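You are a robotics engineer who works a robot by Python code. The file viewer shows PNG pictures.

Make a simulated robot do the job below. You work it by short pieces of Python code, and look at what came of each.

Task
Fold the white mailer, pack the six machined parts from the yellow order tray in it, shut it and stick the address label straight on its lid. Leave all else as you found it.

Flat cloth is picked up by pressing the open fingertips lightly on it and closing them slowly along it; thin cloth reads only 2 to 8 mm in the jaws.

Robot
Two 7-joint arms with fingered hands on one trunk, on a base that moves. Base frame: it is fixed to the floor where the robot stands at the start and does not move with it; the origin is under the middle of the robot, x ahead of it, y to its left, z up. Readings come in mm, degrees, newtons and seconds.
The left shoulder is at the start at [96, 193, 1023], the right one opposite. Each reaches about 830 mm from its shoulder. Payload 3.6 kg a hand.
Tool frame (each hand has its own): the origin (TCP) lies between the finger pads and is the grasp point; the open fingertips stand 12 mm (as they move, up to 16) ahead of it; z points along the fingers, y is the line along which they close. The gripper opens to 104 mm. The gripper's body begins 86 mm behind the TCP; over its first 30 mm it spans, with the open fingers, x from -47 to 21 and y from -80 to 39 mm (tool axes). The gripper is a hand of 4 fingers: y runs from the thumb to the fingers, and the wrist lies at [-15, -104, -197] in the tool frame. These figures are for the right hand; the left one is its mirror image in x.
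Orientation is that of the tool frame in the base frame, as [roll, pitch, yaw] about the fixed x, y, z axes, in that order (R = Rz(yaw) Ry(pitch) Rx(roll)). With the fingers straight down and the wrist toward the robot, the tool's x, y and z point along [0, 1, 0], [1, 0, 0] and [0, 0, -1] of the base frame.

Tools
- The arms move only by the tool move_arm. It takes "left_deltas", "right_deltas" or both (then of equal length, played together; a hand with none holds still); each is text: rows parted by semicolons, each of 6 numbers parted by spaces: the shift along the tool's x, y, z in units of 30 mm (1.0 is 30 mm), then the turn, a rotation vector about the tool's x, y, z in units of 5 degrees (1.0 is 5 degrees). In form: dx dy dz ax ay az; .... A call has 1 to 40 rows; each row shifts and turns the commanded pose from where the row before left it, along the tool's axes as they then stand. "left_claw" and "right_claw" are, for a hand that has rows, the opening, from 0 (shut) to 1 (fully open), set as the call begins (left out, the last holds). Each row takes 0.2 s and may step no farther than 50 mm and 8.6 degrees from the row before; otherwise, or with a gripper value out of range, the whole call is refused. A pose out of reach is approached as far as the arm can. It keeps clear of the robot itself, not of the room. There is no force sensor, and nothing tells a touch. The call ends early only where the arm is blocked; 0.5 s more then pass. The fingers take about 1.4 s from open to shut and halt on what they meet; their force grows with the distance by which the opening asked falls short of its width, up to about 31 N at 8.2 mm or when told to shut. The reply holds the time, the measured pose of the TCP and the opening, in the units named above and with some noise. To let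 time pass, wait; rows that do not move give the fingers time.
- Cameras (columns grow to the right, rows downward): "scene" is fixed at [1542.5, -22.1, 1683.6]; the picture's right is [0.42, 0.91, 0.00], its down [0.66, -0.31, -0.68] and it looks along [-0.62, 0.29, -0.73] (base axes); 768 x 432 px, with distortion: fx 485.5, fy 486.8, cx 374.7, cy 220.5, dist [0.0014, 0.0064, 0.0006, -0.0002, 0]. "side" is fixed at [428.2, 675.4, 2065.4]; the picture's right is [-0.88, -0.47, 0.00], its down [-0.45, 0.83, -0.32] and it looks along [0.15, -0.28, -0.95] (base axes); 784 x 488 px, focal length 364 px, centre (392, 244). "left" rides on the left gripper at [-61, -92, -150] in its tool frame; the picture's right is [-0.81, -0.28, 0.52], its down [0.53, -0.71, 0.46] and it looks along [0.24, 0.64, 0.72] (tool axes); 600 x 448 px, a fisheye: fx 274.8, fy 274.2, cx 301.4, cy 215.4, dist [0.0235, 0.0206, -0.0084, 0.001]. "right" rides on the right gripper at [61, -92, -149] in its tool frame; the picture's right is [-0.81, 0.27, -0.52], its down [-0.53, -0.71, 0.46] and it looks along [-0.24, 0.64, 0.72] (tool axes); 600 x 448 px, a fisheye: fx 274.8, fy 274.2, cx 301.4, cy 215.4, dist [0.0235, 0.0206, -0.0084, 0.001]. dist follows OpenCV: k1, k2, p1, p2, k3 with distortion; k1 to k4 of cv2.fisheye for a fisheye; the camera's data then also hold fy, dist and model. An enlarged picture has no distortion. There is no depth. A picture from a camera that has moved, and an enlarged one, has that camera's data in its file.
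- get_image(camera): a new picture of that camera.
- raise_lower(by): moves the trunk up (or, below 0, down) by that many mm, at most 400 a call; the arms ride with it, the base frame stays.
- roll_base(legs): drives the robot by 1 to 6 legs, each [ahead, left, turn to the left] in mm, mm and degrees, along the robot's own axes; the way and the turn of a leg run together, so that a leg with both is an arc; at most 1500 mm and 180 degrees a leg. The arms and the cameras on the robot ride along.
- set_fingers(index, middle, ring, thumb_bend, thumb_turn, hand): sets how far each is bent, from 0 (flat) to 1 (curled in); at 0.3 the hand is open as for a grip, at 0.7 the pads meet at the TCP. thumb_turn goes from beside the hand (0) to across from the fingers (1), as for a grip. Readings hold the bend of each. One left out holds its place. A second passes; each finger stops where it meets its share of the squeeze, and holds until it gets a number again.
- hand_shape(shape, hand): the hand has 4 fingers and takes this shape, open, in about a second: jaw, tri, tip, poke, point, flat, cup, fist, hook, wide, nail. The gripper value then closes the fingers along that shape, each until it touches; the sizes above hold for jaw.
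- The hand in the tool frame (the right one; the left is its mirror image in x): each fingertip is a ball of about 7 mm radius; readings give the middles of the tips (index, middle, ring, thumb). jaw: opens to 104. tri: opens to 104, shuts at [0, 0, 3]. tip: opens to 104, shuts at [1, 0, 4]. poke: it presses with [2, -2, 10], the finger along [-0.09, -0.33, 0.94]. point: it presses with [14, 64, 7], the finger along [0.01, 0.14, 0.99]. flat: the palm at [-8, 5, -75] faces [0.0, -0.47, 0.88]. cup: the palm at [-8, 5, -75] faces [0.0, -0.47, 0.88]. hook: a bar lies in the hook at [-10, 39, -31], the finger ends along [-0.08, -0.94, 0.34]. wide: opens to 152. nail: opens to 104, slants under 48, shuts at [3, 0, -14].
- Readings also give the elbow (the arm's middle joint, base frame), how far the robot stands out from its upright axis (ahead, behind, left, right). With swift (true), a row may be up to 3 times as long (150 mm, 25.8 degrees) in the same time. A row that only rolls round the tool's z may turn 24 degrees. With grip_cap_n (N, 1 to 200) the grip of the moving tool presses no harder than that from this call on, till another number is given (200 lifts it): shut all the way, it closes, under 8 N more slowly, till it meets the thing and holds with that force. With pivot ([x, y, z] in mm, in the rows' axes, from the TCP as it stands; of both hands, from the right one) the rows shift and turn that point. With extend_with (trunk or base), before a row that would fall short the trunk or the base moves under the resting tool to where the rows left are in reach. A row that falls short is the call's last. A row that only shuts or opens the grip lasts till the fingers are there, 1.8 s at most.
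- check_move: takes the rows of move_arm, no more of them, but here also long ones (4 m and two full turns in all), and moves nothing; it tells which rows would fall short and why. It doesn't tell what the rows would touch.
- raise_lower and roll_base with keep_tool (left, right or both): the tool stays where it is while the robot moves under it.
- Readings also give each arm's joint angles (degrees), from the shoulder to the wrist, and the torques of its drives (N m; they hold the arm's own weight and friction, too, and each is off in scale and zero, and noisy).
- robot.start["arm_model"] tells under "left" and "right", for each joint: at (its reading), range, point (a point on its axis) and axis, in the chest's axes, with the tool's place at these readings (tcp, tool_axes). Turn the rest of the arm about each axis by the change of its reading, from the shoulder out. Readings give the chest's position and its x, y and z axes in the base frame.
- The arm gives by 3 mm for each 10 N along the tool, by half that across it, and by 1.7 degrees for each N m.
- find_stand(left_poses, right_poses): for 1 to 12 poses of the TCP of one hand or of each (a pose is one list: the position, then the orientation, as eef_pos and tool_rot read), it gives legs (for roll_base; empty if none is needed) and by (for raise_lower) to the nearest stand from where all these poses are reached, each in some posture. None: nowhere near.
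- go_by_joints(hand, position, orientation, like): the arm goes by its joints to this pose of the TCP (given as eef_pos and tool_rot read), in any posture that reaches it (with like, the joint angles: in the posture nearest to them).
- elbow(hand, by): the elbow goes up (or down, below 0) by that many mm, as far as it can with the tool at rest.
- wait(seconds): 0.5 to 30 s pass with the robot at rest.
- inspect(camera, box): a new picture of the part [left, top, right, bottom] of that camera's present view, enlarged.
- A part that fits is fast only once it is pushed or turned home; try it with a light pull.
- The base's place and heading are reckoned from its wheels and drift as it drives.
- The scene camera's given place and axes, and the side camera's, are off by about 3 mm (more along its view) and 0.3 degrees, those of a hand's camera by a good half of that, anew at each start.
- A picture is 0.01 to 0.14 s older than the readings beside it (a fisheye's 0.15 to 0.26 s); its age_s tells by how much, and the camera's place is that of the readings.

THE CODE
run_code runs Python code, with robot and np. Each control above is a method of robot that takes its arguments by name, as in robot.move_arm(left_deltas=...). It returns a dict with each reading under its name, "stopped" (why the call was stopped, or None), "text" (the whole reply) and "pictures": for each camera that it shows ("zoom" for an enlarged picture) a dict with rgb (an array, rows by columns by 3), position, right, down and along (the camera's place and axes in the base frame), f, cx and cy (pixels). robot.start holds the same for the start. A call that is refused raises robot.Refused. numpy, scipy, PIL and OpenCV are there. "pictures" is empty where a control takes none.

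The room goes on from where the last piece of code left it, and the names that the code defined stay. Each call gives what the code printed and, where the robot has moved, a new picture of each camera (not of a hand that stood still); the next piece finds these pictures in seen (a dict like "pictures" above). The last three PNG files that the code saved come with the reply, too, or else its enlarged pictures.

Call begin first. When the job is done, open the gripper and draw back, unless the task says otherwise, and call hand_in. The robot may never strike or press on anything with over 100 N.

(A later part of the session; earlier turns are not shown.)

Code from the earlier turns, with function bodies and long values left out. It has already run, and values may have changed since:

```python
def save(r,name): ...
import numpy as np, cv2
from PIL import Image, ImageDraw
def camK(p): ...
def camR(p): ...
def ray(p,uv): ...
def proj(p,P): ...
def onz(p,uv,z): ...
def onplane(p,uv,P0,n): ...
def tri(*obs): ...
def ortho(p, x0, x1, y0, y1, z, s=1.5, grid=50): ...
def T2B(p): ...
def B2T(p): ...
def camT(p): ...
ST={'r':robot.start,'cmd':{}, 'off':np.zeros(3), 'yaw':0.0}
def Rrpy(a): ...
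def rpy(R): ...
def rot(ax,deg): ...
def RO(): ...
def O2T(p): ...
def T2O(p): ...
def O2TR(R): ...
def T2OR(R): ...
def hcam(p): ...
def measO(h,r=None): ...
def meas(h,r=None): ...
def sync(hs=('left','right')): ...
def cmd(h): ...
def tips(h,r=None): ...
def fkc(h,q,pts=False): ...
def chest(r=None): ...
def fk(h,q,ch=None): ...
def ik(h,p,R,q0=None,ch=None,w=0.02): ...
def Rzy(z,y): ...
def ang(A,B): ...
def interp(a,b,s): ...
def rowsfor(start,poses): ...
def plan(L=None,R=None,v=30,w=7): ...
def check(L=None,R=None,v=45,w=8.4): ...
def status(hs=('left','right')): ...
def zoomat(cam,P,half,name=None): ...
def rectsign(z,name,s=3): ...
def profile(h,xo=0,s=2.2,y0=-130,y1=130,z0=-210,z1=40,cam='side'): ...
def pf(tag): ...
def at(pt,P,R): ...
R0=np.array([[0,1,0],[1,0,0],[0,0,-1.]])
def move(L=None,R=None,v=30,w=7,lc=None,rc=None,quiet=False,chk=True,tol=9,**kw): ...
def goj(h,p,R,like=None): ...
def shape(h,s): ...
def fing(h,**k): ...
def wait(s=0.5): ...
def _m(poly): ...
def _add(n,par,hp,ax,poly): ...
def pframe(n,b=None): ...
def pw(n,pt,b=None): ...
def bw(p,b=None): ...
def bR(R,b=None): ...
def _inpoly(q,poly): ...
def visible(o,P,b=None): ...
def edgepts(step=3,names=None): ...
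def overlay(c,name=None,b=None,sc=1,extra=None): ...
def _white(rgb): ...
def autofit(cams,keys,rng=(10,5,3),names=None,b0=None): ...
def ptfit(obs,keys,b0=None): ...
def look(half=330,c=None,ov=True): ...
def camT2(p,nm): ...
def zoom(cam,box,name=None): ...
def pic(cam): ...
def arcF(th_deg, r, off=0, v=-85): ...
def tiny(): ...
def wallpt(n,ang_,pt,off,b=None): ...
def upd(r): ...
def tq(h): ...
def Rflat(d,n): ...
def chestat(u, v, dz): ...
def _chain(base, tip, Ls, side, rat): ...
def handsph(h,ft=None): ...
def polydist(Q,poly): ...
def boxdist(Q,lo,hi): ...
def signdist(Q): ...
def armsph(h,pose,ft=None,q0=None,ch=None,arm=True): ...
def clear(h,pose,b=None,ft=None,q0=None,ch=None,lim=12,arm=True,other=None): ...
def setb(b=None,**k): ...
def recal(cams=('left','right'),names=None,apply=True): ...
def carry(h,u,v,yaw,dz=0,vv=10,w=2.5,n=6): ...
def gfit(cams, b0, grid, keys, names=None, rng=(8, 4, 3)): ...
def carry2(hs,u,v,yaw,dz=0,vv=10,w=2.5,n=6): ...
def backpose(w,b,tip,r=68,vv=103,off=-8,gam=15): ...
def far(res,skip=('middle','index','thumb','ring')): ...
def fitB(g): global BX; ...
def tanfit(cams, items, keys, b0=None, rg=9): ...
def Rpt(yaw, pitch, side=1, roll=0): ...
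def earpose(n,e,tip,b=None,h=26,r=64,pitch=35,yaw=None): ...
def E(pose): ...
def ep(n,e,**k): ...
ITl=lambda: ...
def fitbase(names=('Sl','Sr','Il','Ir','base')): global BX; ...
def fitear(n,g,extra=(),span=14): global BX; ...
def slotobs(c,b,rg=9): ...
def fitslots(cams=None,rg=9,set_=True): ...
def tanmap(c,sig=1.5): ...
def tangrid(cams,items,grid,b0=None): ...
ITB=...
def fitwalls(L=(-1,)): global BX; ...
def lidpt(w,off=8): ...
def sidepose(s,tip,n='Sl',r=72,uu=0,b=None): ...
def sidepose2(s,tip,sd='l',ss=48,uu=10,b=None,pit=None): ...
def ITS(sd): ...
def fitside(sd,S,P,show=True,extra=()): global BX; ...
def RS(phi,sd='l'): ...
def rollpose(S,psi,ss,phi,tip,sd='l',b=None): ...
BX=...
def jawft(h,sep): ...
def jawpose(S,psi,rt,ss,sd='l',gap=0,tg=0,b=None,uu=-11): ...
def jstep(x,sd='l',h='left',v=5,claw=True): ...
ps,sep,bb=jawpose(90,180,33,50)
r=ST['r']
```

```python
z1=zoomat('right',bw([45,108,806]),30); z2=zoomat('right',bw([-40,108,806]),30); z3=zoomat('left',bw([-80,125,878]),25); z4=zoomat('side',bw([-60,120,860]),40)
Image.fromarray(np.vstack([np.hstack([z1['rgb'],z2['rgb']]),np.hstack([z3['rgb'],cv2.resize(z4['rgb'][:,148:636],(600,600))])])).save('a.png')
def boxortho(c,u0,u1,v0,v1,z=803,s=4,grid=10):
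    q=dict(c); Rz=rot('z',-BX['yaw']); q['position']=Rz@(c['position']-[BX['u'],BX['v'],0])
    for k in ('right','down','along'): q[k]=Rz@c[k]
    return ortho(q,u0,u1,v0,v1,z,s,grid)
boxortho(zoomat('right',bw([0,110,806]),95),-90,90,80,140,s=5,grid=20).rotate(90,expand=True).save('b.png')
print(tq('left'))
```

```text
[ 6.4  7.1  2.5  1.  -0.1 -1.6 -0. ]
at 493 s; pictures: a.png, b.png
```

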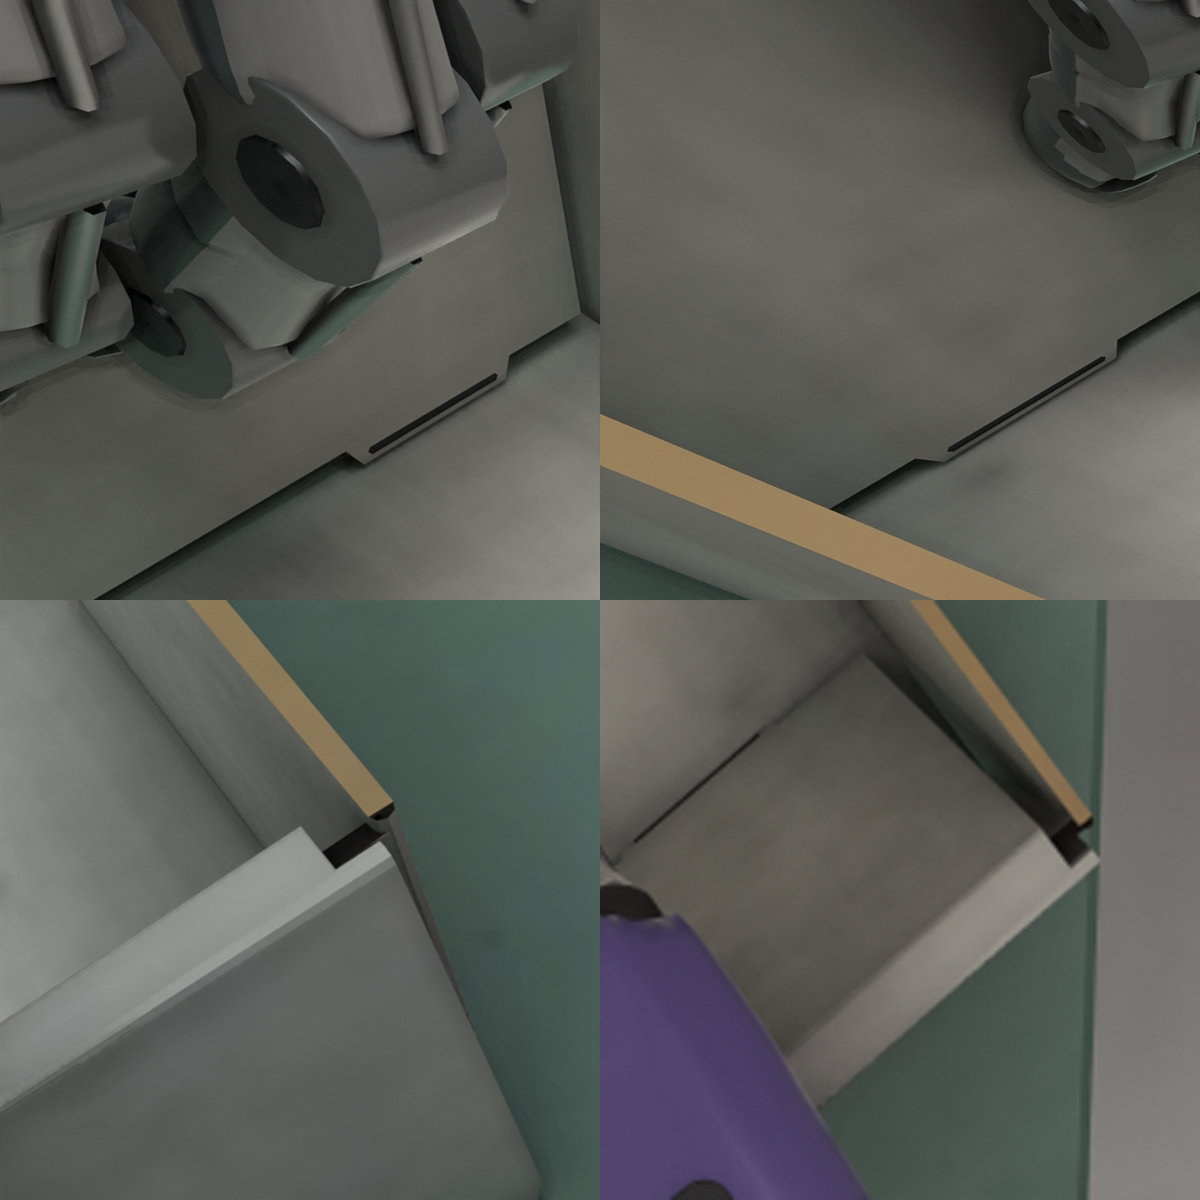

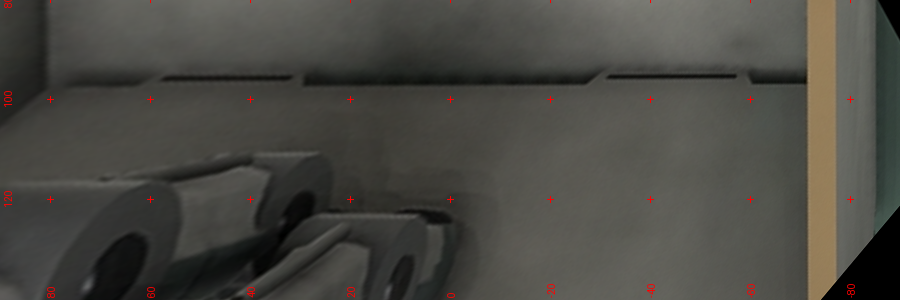

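```python
def rep(tag):
    r=ST['r']; print(tag,'err',meas('left')[0]-cmd('left')[0],'w',r['left_grip_width'],np.array(r['left_fingertips'])[:,1:].tolist(),tq('left')[4:])
for i in range(3):
    p,R=cmd('left'); move(L=(p+[0,0,2],R),lc=0.0,quiet=True,tol=12); wait(.5); rep(i)
boxortho(zoomat('right',bw([0,110,806]),95),-90,90,80,140,s=5,grid=20).rotate(90,expand=True).save('b.png')
```

```text
0 err [-0.4  1.8  2.7] w 19.6 [[16.2, 3.5], [17.1, 2.3], [15.8, 0.6], [-14.5, 1.5]] [-0.3 -1.2 -0.1]
1 err [-0.   0.5  1.5] w 18.7 [[13.8, 3.5], [14.8, 2.8], [13.7, -0.9], [-13.3, 0.2]] [-0.2 -0.5  0. ]
2 err [-0.9  3.4 -0.9] w 9.1 [[8.7, 3.1], [9.5, 0.8], [9.9, -1.5], [-10.7, 0.6]] [0.2 0.8 0.1]
at 496 s; pictures: scene, left, side, b.png
```

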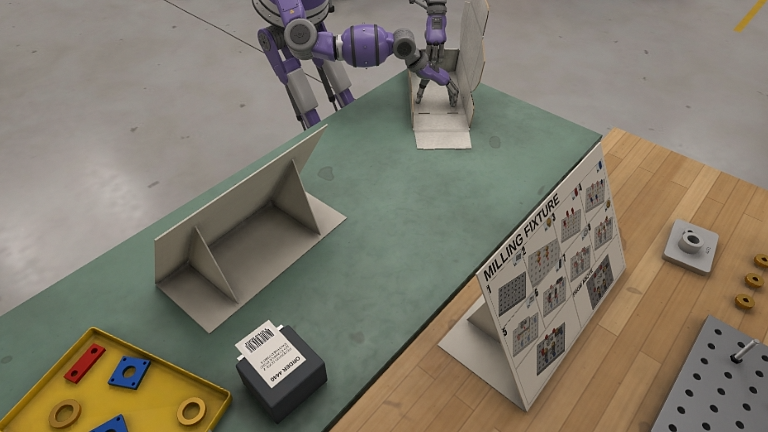

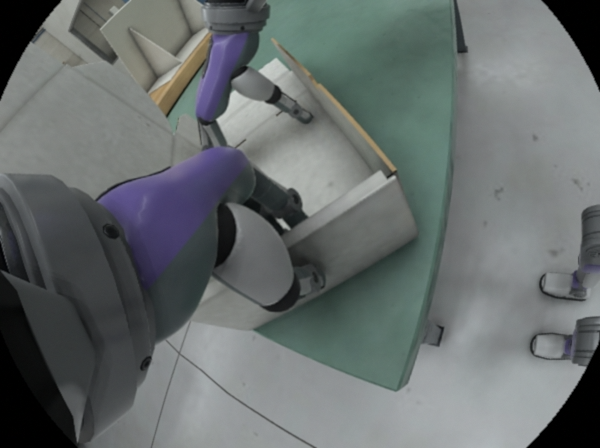

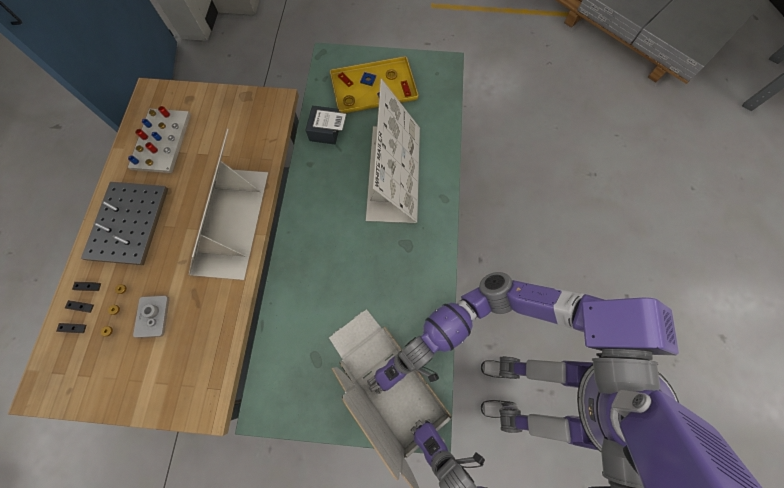

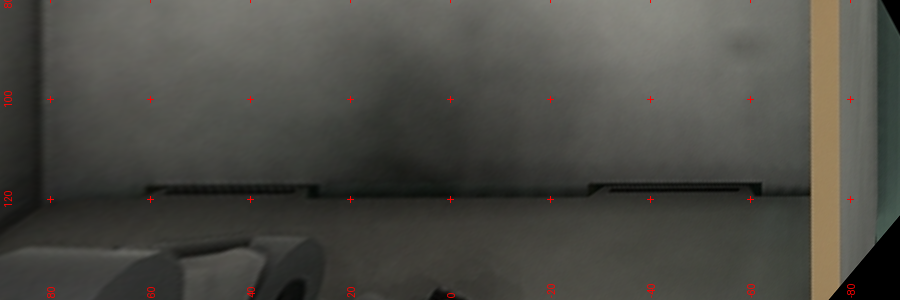

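```python
move(L=(None,None),lc=0.2,quiet=True); wait(.5); move(L=(None,None),lc=0.5,quiet=True)
p,R=cmd('left'); move(L=[(p+[0,0,80],R),(p+[0,0,100]+bR(np.eye(3))@[0,60,0],R)],v=15)
BX.update(Sl=90,Tl=90,Il=90)
z1=zoomat('right',bw([0,118,830]),95,'a.png'); z=zoomat('side',bw([0,110,850]),110); overlay(z,'b.png')
fitwalls();
```

```text
left t=502 p [-198.7  310.5  946.3] err [-1.4  3.4 -0.3] 0.4deg w 51.1 q [44, 51, -23, 131, 62, -81, 2] elb [-442.  576. 1038.]
{'F': 88.8, 'B': 86.5, 'L': -0.0}
at 502 s; pictures: scene, left, side, a.png, b.png
```

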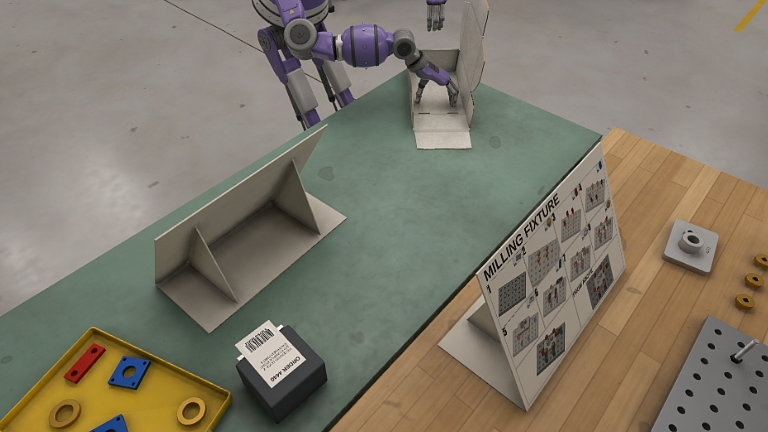

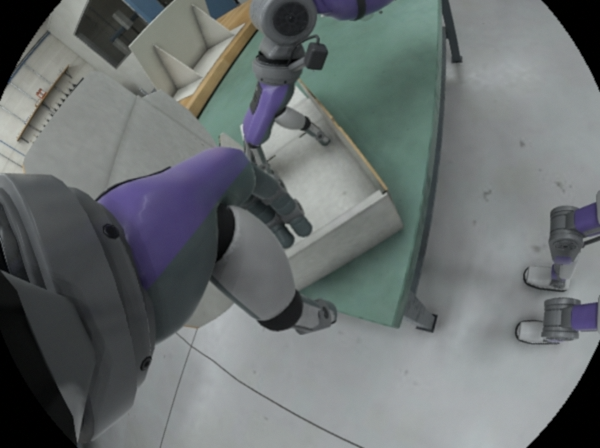

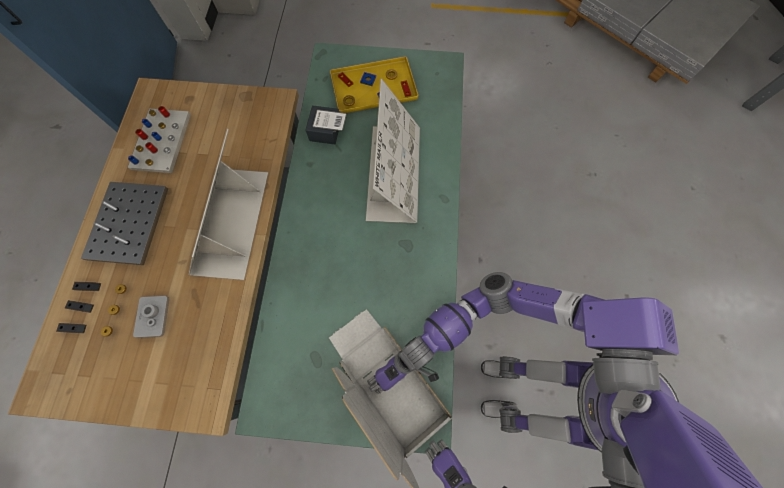

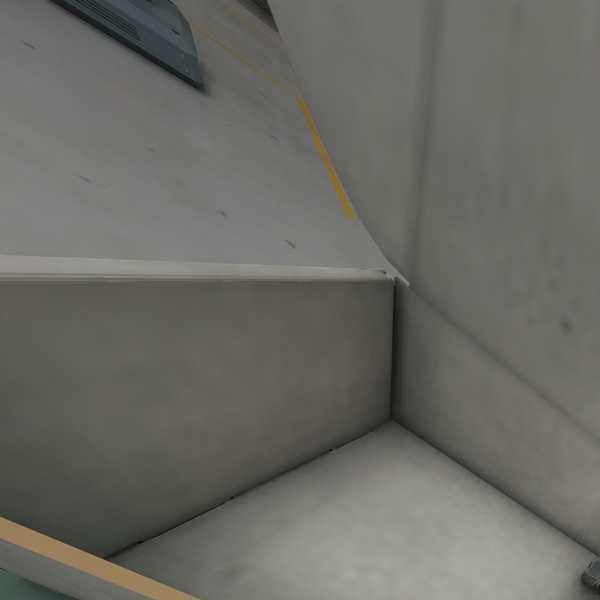

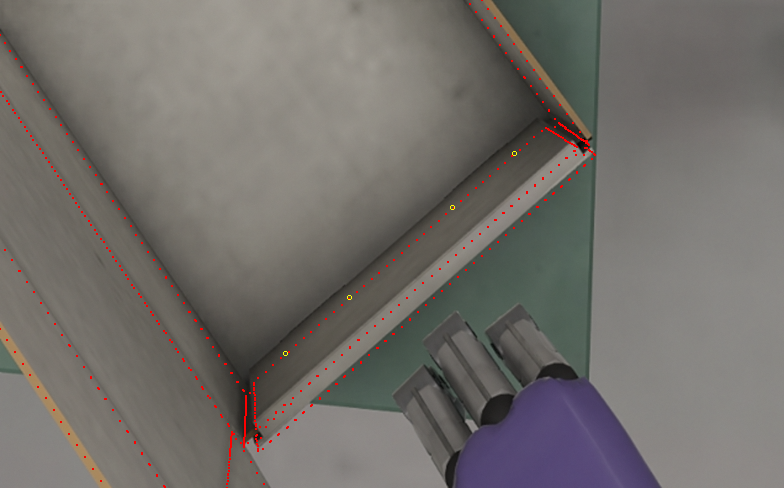

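```python
for h,vv,mis in (('right',-55,0),('right',-55,15),('left',80,0),('left',80,-15)):
    q=[45,30,-35,120,20,-80,40]; print(h,mis)
    for s in (0,.25,.5,.75,1):
        b=setb(u=-66-34*s,v=181-121*s,yaw=42.5-80*s)
        q,e=ik(h,bw([-84,vv,861],b),bR(rot('z',mis)@R0,b),q0=q); print('  ',round(b['yaw']),q.round(),round(e))
move(R=(bw([-6,-62,900]),bR(R0)),v=20); tiny()
```

```text
right 0
   42 [ 55.  30. -41. 104.  42. -70.   3.] 0
   22 [ 44.  29. -37. 118.  23. -80.  25.] 0
   2 [ 37.  24. -37. 126.   5. -92.  42.] 0
   -18 [  34.   17.  -40.  127.  -12. -105.   56.] 0
   -38 [  31.    6.  -39.  123.  -29. -114.   62.] 0
right 15
   42 [ 56.  28. -38.  99.  54. -72. -18.] 0
   22 [ 44.  30. -33. 115.  35. -76.   6.] 0
   2 [ 35.  25. -31. 126.  15. -85.  25.] 0
   -18 [ 30.  18. -34. 130.  -5. -96.  40.] 0
   -38 [  29.   10.  -38.  128.  -21. -107.   52.] 0
left 0
   42 [  35.   -5.  -41.  112.  -36. -114.   65.] 0
   22 [  33.    4.  -41.  121.  -24. -106.   52.] 0
   2 [ 35.  12. -38. 123.  -8. -97.  40.] 0
   -18 [ 40.  17. -36. 119.  10. -87.  25.] 0
   -38 [ 47.  19. -35. 109.  28. -79.   5.] 0
left -15
   42 [  42.    9.  -50.  118.  -17. -113.   68.] 0
   22 [  42.   18.  -49.  124.   -5. -102.   56.] 0
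   2 [ 44.  26. -47. 124.  10. -88.  42.] 0
   -18 [ 50.  30. -46. 118.  28. -76.  23.] 0
   -38 [ 57.  28. -47. 105.  46. -70.  -2.] 0
right t=504 p [-29.5 131.9 899.9] err [-1.3  0.2 -0.1] 0.5deg w 94.0 q [73, 24, -53, 90, 48, -68, 8] elb [-297. -153. 1042.]
at 504 s; pictures: scene, right, side, t.png
```

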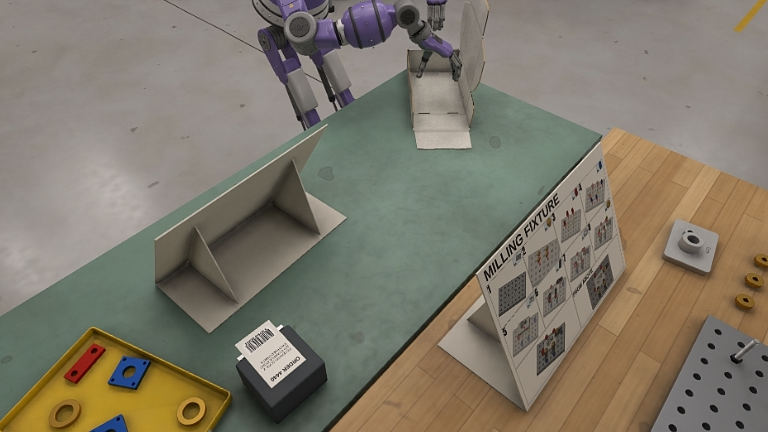

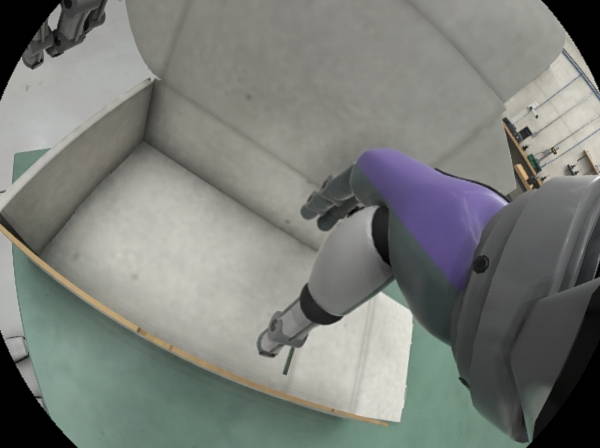

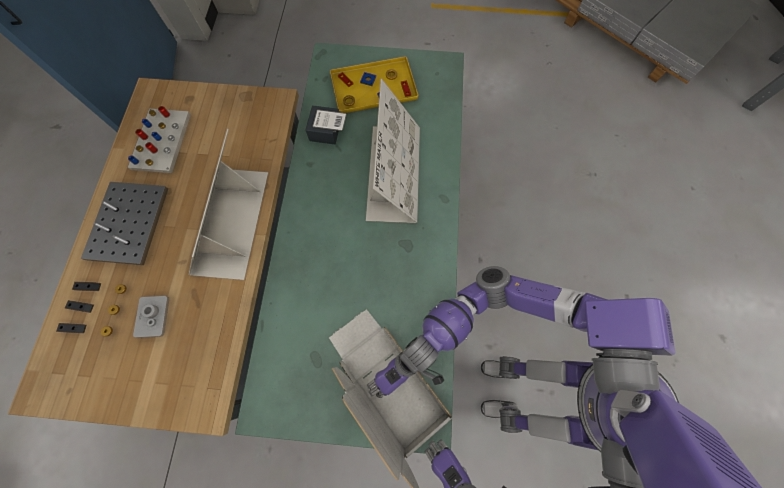

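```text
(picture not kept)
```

```python
fitslots()
g=pw('F',(-140,-45),setb(z=802))+bR(np.eye(3))@[-1.5,0,0]
move(L=([-130,400,1000],rot('z',-20)@rot('y',-10)@R0),R=[(bw([-20,-55,930]),bR(R0)),(g+[0,0,65],bR(R0))],rc=0.45)
move(R=(g,bR(R0)),v=15,quiet=True)
move(R=(None,None),rc=0,grip_cap_n=200); print(ST['r']['right_fingertips'])
carry2(['right'],-70,125,0)
NM=['Sr','Ir','Sl','base','F','Fr','Br','Dr','Dl','K']
def fitpose(du=16,dy=8,names=NM):
    global BX
    a=zoomat('side',bw([0,-40,850]),270); b=zoomat('scene',bw([0,-40,880]),230)
    BX=gfit([a,b],BX,dict(u=BX['u']+np.arange(-du,du+1,du/3),v=BX['v']+np.arange(-du,du+1,du/3),yaw=BX['yaw']+np.arange(-dy,dy+.1,dy/4)),['u','v','yaw'],names=names); return a,b
a,b=fitpose(); overlay(a,'a.png');
```

```text
slots 2 [-64.1 179.7  42.6] res 0.4
left t=506 p [-132.3  402.2 1000.8] err [-2.3  2.2  0.8] 0.4deg w 51.1 q [35, 57, -3, 129, 55, -72, 16] elb [-479.  600. 1058.]
right t=506 p [-98.5  89.5 923.8] err [-0.9  1.7  1. ] 0.5deg w 46.0 q [67, 36, -49, 112, 49, -73, 14] elb [-336. -211. 1042.]
right t=511 p [-98.9  88.5 857.3] err [-1.4  0.7 -0.5] 0.5deg w 2.8 q [62, 36, -53, 106, 44, -64, 12] elb [-355. -210. 1020.]
[[9.1, 11.4, 2.5], [-9.5, 8.7, 3.2], [-26.7, 4.4, -1.6], [3.5, -0.6, 1.1]]
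right t=515 p [-158.5   79.   855.9] err [-1.7 -1.  -1.9] 0.2deg w 3.3 q [48, 29, -52, 123, 7, -93, 57] elb [-398. -176.  968.]
fit {'u': -62.2, 'v': 136.0, 'yaw': -9.3} n 231 med 1.3
at 515 s; pictures: scene, right, left, side, a.png
```

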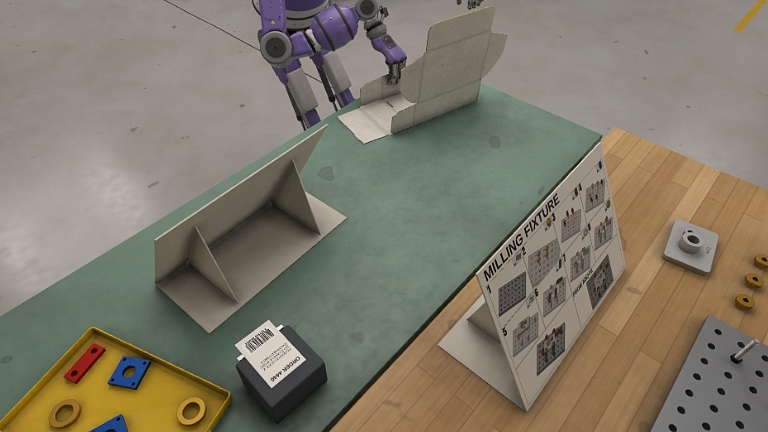

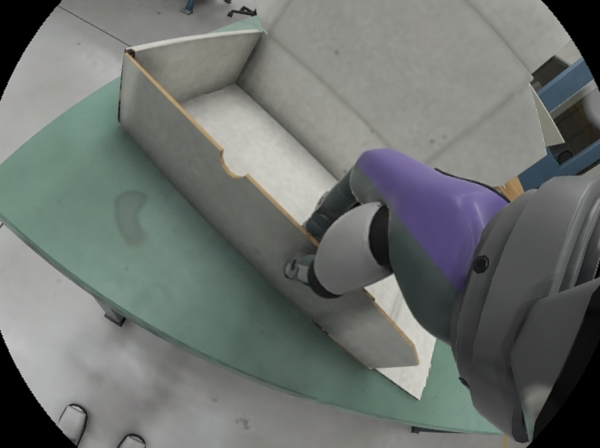

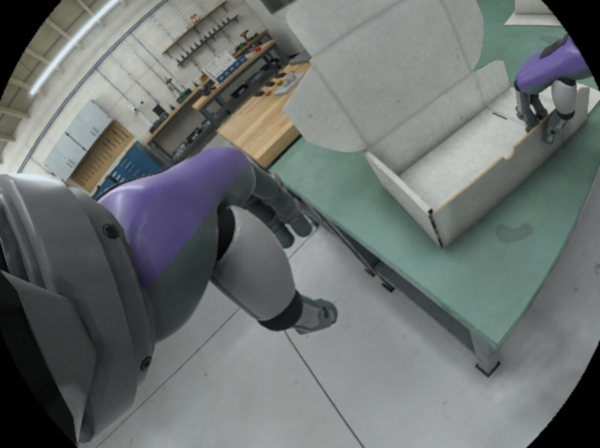

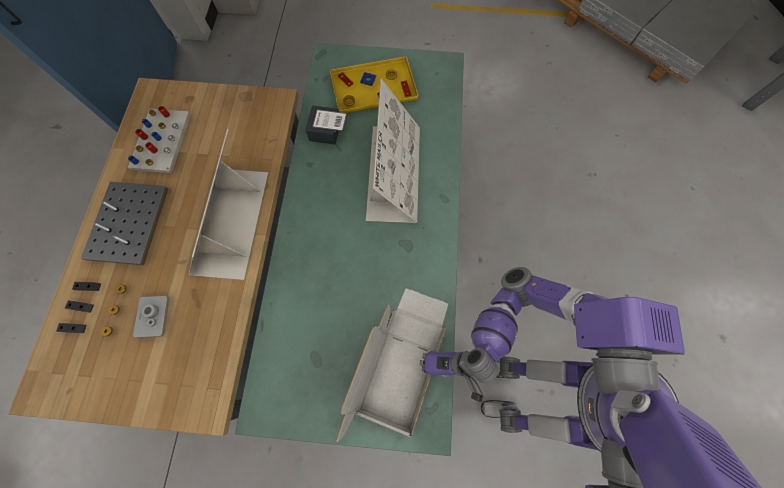

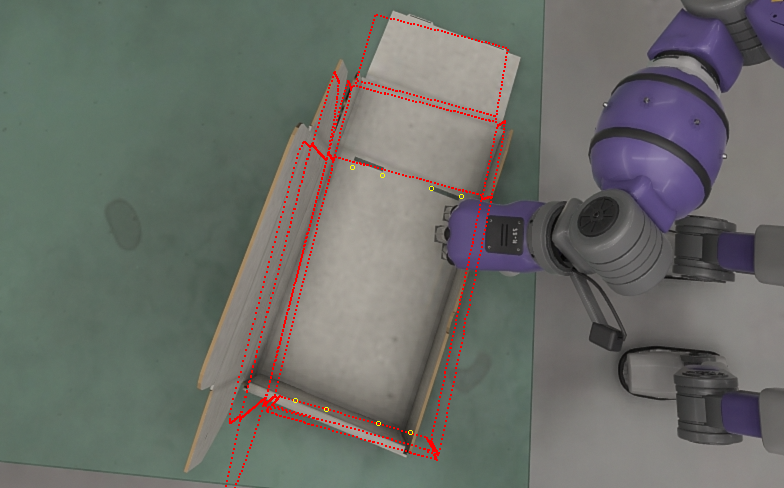

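```python
BX.update(u=-60,v=128,yaw=-13)
a,b=fitpose(9,4,names=['Sr','Ir']); fitslots(); fitwalls()
carry2(['right'],-102,70,-38)
a,b=fitpose(15,6,names=['Sr','Ir']); fitslots(); fitwalls(); overlay(a,'a.png');
```

```text
fit {'u': -46.0, 'v': 128.6, 'yaw': -15.9} n 151 med 0.5
slots 2 [-48.7 129.4 -15.4] res 0.1
{'F': 89.6, 'B': 85.9, 'L': -0.3}
right t=518 p [-221.2   64.7  857.1] err [-0.3 -1.3 -0.7] 0.3deg w 3.5 q [40, 25, -54, 131, -9, -113, 74] elb [-434. -150.  942.]
fit {'u': -97.7, 'v': 71.0, 'yaw': -37.5} n 114 med 0.4
slots seen 1
{'F': 87.3, 'B': 87.0, 'L': -1.1}
at 518 s; pictures: scene, right, side, a.png
```

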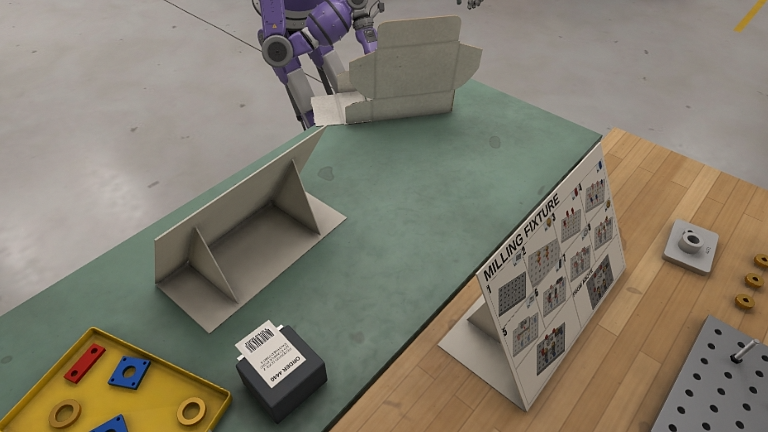

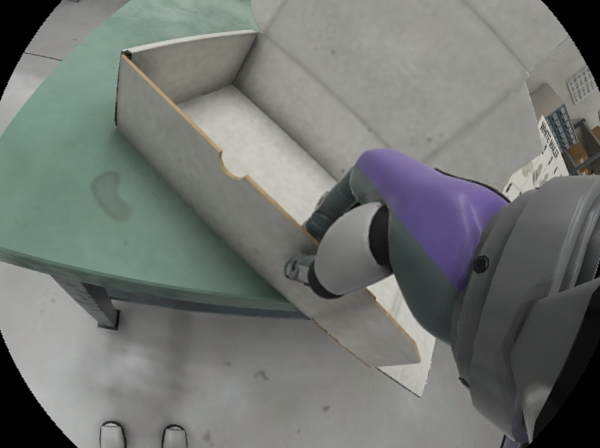

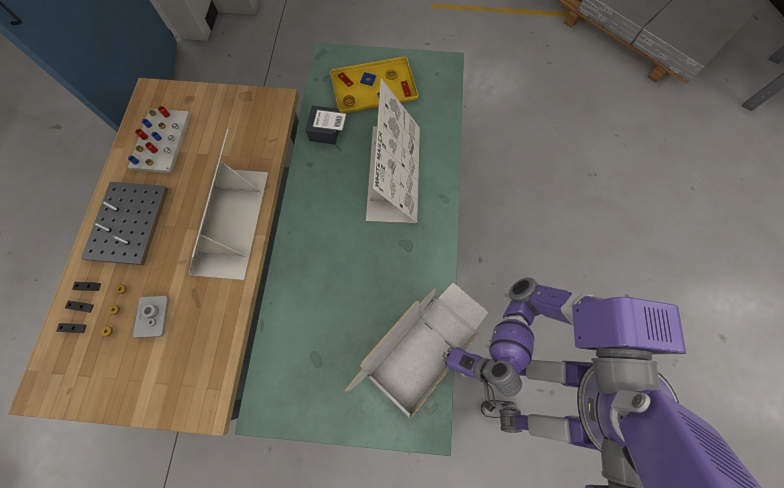

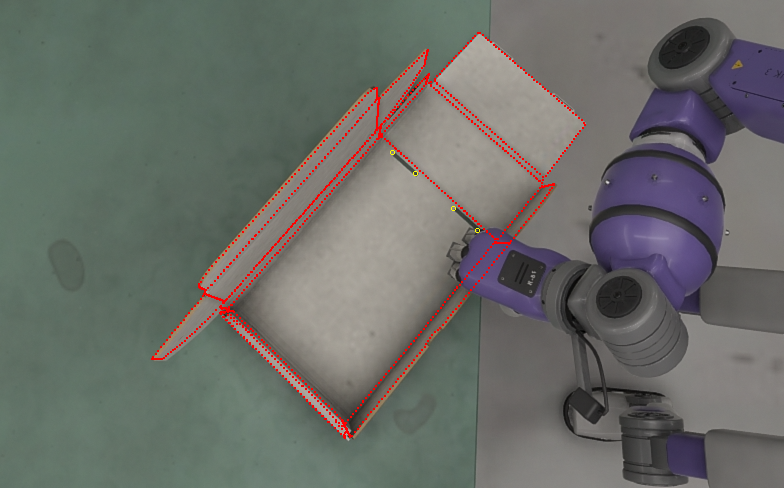

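```python
move(R=(None,None),rc=0.4,quiet=True)
p,R=cmd('right')
move(R=[(p+[3,0,18],rot('y',-4)@rot('z',6)@R),(p+[10,-5,55],rot('y',-12)@rot('z',18)@R),(p+[50,-120,90],rot('y',-15)@R0)],v=15)
r=upd(robot.roll_base(legs=[[-35,-62,0]])); sync(); print(O2T(r['robot x, y, heading'][:2]+[0]),r['robot x, y, heading'])
move(L=(bw([-6,35,915]),bR(R0)),R=([-170,-160,950],rot('z',20)@R0),lc=0.88); wait(.5)
def recal2(cams=('left','right'),names=('Sr','Ir','base'),apply=True):
    fitslots(); ref=dict(BX)
    f=autofit([pic(c) for c in cams],['u','v','yaw'],rng=(12,6,3),b0=ref,names=list(names))
    O=sum([slotobs(zoomat(c,bw([0,-121,803]),90),f) for c in cams],[]); print('slot check',[(P-pw('base',p,f))[:2].round(1).tolist() for p,P in O])
    if apply:
        dy=ref['yaw']-f['yaw']; Rz=rot('z',dy); ST['off']=Rz@(ST['off']-[f['u'],f['v'],0])+[ref['u'],ref['v'],0]; ST['yaw']+=dy
    print('off',ST['off'],ST['yaw'])
a,b=fitpose(6,2,names=['Sr','Ir']); recal2(apply=False); tiny()
```

```text
right hand would fall short: row 7, 8, 9, 11, 13 (row 7: joint 4 at its end (1 is at the shoulder); short by 8.0 mm and 0.0 degrees; the last pose is in reach with the trunk moved by 50.0 mm; with extend_with the robot looks for a place from which the rows are in reach)

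Traceback (most recent call last):
  File "code86", line 4, in <module>
    move(R=[(p+[3,0,18],rot('y',-4)@rot('z',6)@R),(p+[10,-5,55],rot('y',-12)@rot('z',18)@R),(p+[50,-120,90],rot('y',-15)@R0)],v=15)
    ~~~~^^^^^^^^^^^^^^^^^^^^^^^^^^^^^^^^^^^^^^^^^^^^^^^^^^^^^^^^^^^^^^^^^^^^^^^^^^^^^^^^^^^^^^^^^^^^^^^^^^^^^^^^^^^^^^^^^^^^^^^^^^^
RuntimeError: not in reach
at 519 s; pictures: scene, right, side
```

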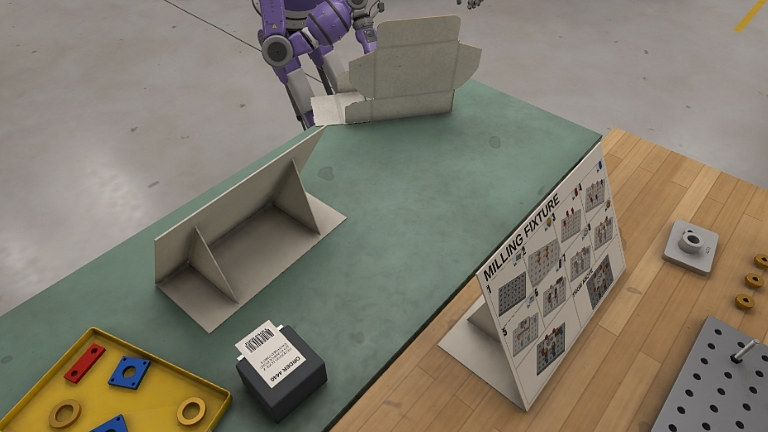

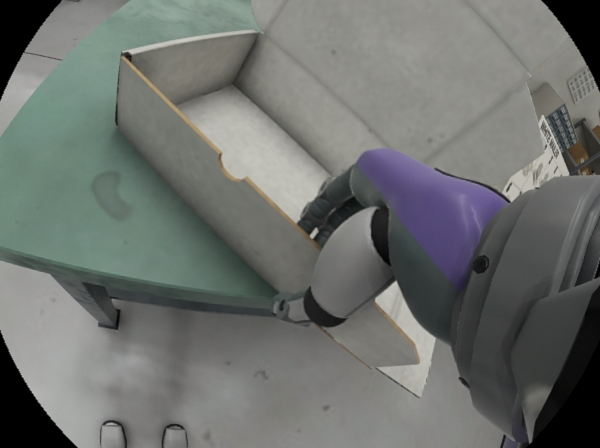

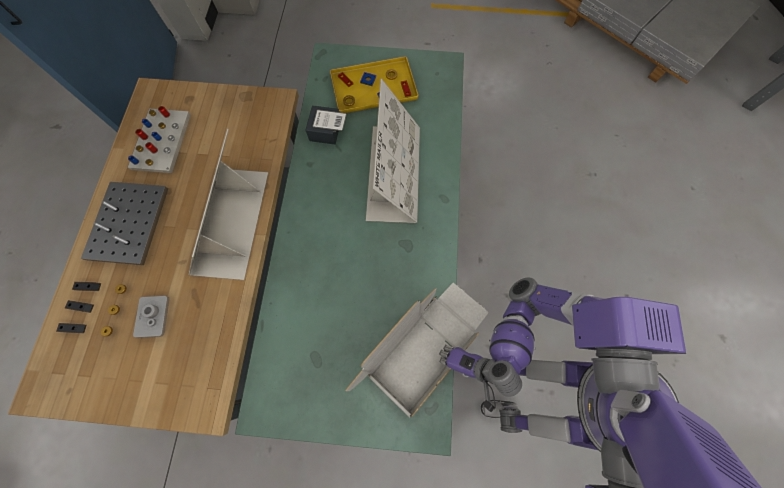

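```python
r=upd(robot.raise_lower(by=50)); sync(); print(tips('right'))
r=upd(robot.roll_base(legs=[[-35,-62,0]])); sync(); print(O2T(r['robot x, y, heading'][:2]+[0]),r['robot x, y, heading'])
p,R=cmd('right')
move(R=[(p+[20,-30,10],rot('z',15)@R),([-190,-170,945],rot('z',20)@R0)],v=20)
r=upd(robot.raise_lower(by=-50,keep_tool='both'))
move(L=[(bw([-30,60,990]),bR(R0)),(bw([-6,35,915]),bR(R0))],lc=0.88); wait(.5)
def recal2(cams=('left','right'),names=('Sr','Ir','base'),apply=True):
    fitslots(); ref=dict(BX)
    f=autofit([pic(c) for c in cams],['u','v','yaw'],rng=(12,6,3),b0=ref,names=list(names))
    O=sum([slotobs(zoomat(c,bw([0,-121,803]),90),f) for c in cams],[]); print('slot check',[(P-pw('base',p,f))[:2].round(1).tolist() for p,P in O])
    if apply:
        dy=ref['yaw']-f['yaw']; Rz=rot('z',dy); ST['off']=Rz@(ST['off']-[f['u'],f['v'],0])+[ref['u'],ref['v'],0]; ST['yaw']+=dy
    print('off',ST['off'],ST['yaw'])
a,b=fitpose(6,2,names=['Sr','Ir']); recal2(apply=False); tiny()
```

```text
[[-194.4   62.4  901.8]
 [-200.6   46.4  902.3]
 [-207.7   30.7  906.1]
 [-248.9   78.2  903.2]]
[-628.3   86.4    0. ] [-115.9, 439.3, 23.3]
right t=525 p [-191.9 -169.6  944.1] err [-1.9  0.4 -0.9] 0.2deg w 40.9 q [21, 39, -3, 119, 43, -78, 2] elb [-540. -306. 1038.]
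left t=530 p [-82.2 104.4 915.2] err [-1.1  1.9  0.2] 0.3deg w 90.8 q [68, 22, -47, 96, 41, -75, 12] elb [-348.  374. 1027.]
fit {'u': -97.1, 'v': 69.6, 'yaw': -37.7} n 98 med 0.4
slots 2 [-101.1   71.4  -37. ] res 0.4
fit {'u': -99.6, 'v': 76.2, 'yaw': -36.4} n 157 med 0.4
slot check [[-3.6, -7.0], [-3.4, -6.8], [-3.1, -7.6]]
off [-8.5  1.4  0. ] 0.3958291537731947
at 530 s; pictures: scene, right, left, side, t.png
```

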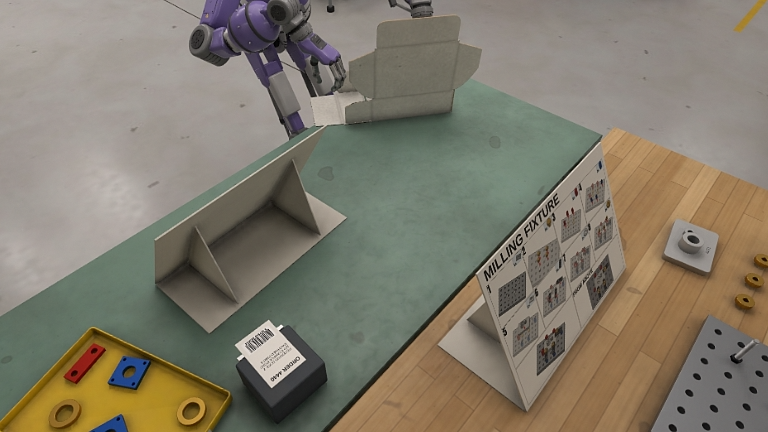

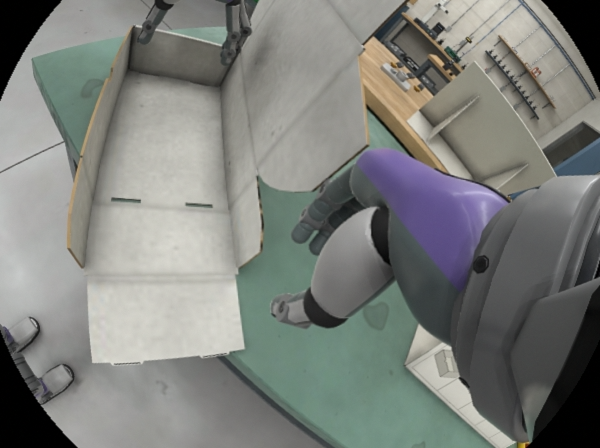

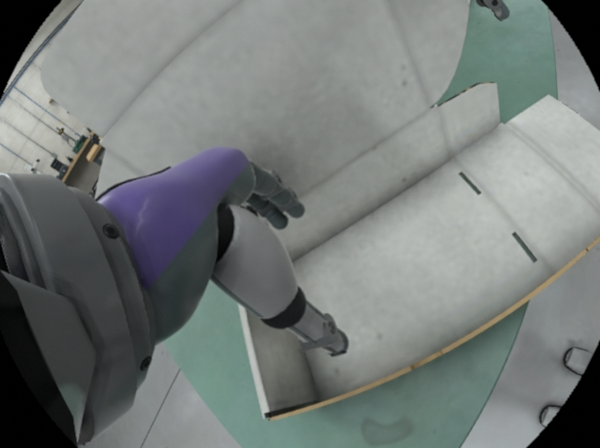

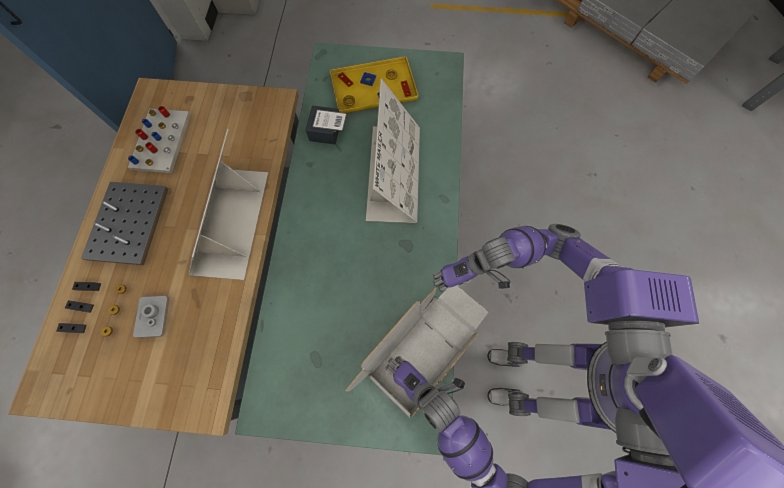

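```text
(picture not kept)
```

```python
def slotcal(cams=('left','right'),apply=True):
    ref=dict(slotobs(zoomat('side',bw([0,-60,803]),130),BX)); D=[]
    for c in cams:
        for p,P in slotobs(zoomat(c,bw([0,-121,803]),90),BX,rg=11):
            if p in ref: D.append(ref[p]-P); print(c,p,(ref[p]-P)[:2])
    d=np.mean(D,0); d[2]=0
    if apply: ST['off']=ST['off']+d
    print('off',ST['off'])
slotcal(); fitslots(); a,b=fitwalls()
overlay(pic('right'),'a.png',sc=1.4); overlay(a,'b.png');
```

```text
left (45, -121.5) [0.8 3.7]
left (-45, -121.5) [1.9 3.2]
right (45, -121.5) [2.1 4.1]
right (-45, -121.5) [1.8 4.6]
off [-6.8  5.3  0. ]
slots 2 [-101.    71.4  -37. ] res 0.5
{'F': 89.2, 'B': 86.6, 'L': -0.8}
at 530 s; pictures: a.png, b.png
```

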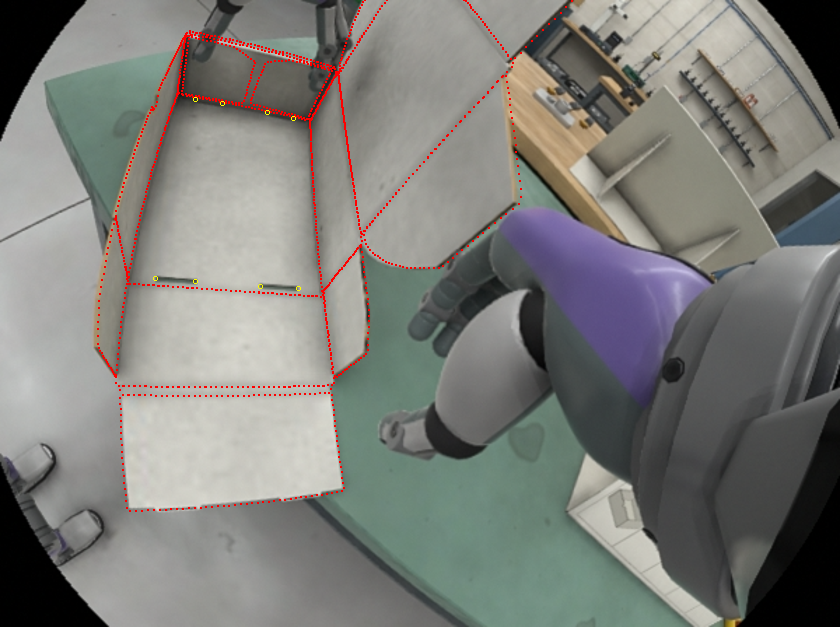

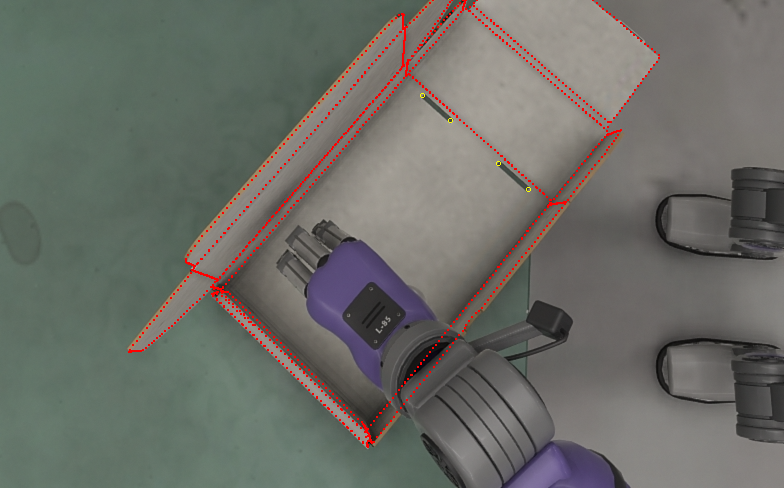

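```python
move(L=(bw([-6,42,822]),bR(R0)),v=20,quiet=True)
move(L=(bw([-6,42,807]),bR(R0)),v=4,grip_cap_n=200); print(tips('left')[:,2])
shape('right','point'); wait(.5); fing('right',index=0.02); r=wait(1.2); print(r['right_fingertips'])
itr=np.array(r['right_fingertips'][0]); eb=np.zeros(3)
def epr(n,e,**k): return E(earpose(n,e,itr,h=32,pitch=38,**k))
oth=armsph('left',cmd('left')); q=ST['r']['right_joint angles']
for n in ('Br','Fr'):
    for e in (-14,0,45,90,136):
        res,q,er=clear('right',epr(n,e),b=setb(**{n:max(e,0)}),q0=q,lim=12,other=oth); print(n,e,q.round(),round(er),{k:v for k,v in res.items() if not(k.startswith('indextip-'+n))})
W=[at(itr,bw([120,-250,880]),bR(Rpt(-8,38,-1))),epr('Br',-14)]
for s in (.3,.6,1): print(clear('right',interp(cmd('right'),W[0],s),q0=q,lim=15,other=oth)[0])
move(R=W,v=20); tiny()
```

```text
left t=533 p [-78.1 109.  812.8] err [2.4 0.5 5.8] 1.1deg w 88.9 q [60, 20, -50, 86, 35, -60, 8] elb [-378.  369.  998.]
[809.7 810.8 813.6 808.5]
[[10.2, 93.4, -20.4], [-9.8, -7.3, -57.1], [-24.9, -9.9, -63.2], [17.9, 30.8, -27.1]]
Br -14 [ 35.  36.   3.  82.  74. -81. -69.] 0 {}
Br 0 [ 31.  36.   5.  86.  74. -81. -67.] 0 {'index-Br': 1}
Br 45 [ 18.  32.  10. 105.  66. -76. -52.] 0 {'index-Br': 5}
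Br 90 [ 13.  21.   7. 118.  48. -74. -35.] 0 {'index-Br': 7}
Br 136 [ 18.  12.   1. 118.  31. -74. -25.] 0 {'index-Br': 8}
Fr -14 [-13.  18.   9. 137.  46. -68. -40.] 0 {}
Fr 0 [-11.  19.  11. 135.  49. -68. -41.] 0 {'index-Fr': 1}
Fr 45 [ -2.  22.  11. 129.  51. -71. -39.] 0 {'index-Fr': 6}
Fr 90 [  8.  20.   5. 124.  46. -73. -35.] 0 {'index-Fr': 7}
Fr 136 [ 13.  15.  -2. 122.  37. -75. -31.] 0 {'index-Fr': 5}
{'index-Dr': 10, 'indextip-Dr': 15}
{}
{}
right t=542 p [-159.5 -226.5  805. ] err [-1.9  0.2  0.3] 0.4deg w 47.0 q [34, 42, -3, 82, 80, -75, -68] elb [-494. -310.  998.]
at 542 s; pictures: scene, right, left, side, t.png
```

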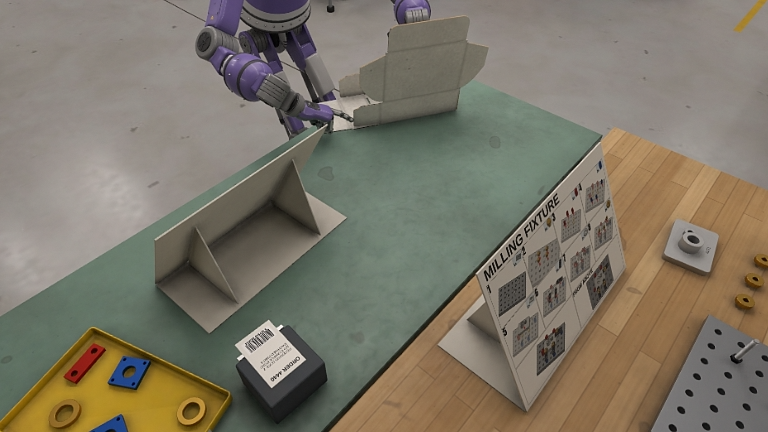

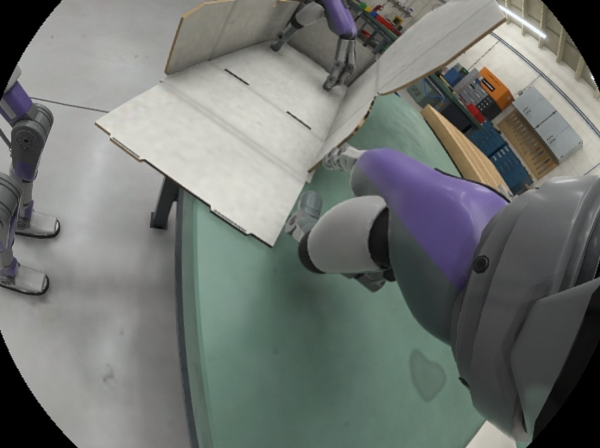

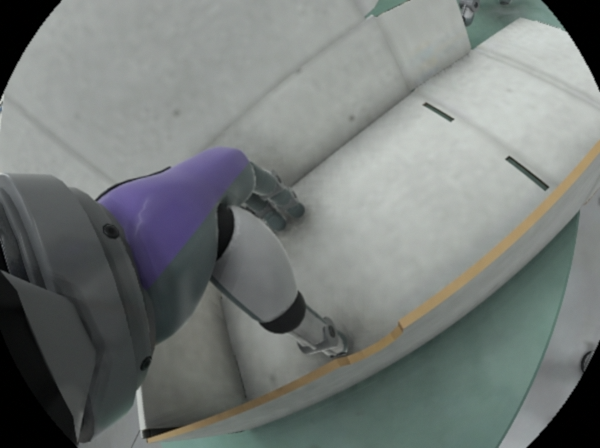

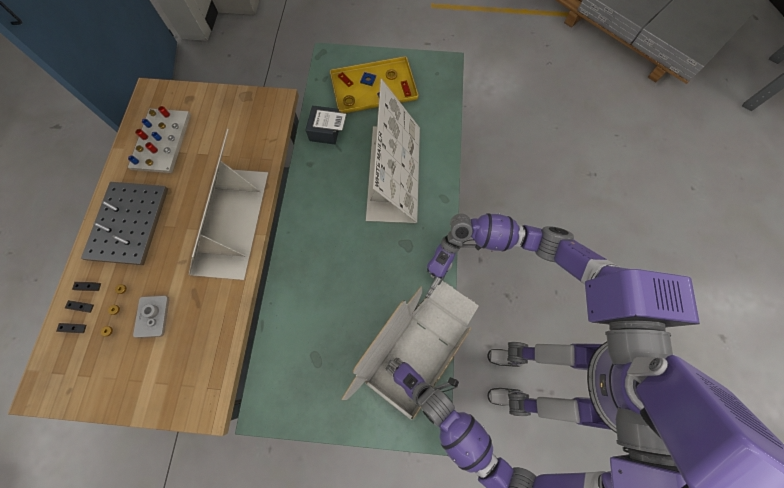

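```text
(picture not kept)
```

```python
BX.update(u=-97,v=68,yaw=-31)
a,b=fitpose(9,4,names=['Sr','Ir']); fitslots(); a,b=fitwalls(L=(-8,-4,-1,2))
BX=tangrid([a,b],[i for i in ITB if i[0]=='Dr'],dict(Dr=np.arange(-30,10,1.))); print(BX['Dr'])
overlay(a,'a.png'); overlay(b,'b.png'); print(clear('right',cmd('right'),lim=15)[0]); print(tips('left'))
```

```text
fit {'u': -85.4, 'v': 75.3, 'yaw': -31.5} n 130 med 0.6
slots 2 [-89.2  76.9 -30.8] res 0.2
{'F': 89.1, 'B': 85.8, 'L': -2.7}
-3.0
{'index-Br': 0, 'indextip-Br': -3}
[[ -37.6   72.4  810.6]
 [ -27.8   87.8  810.9]
 [ -18.5  100.2  814.6]
 [-121.6  141.6  810.4]]
at 542 s; pictures: a.png, b.png
```

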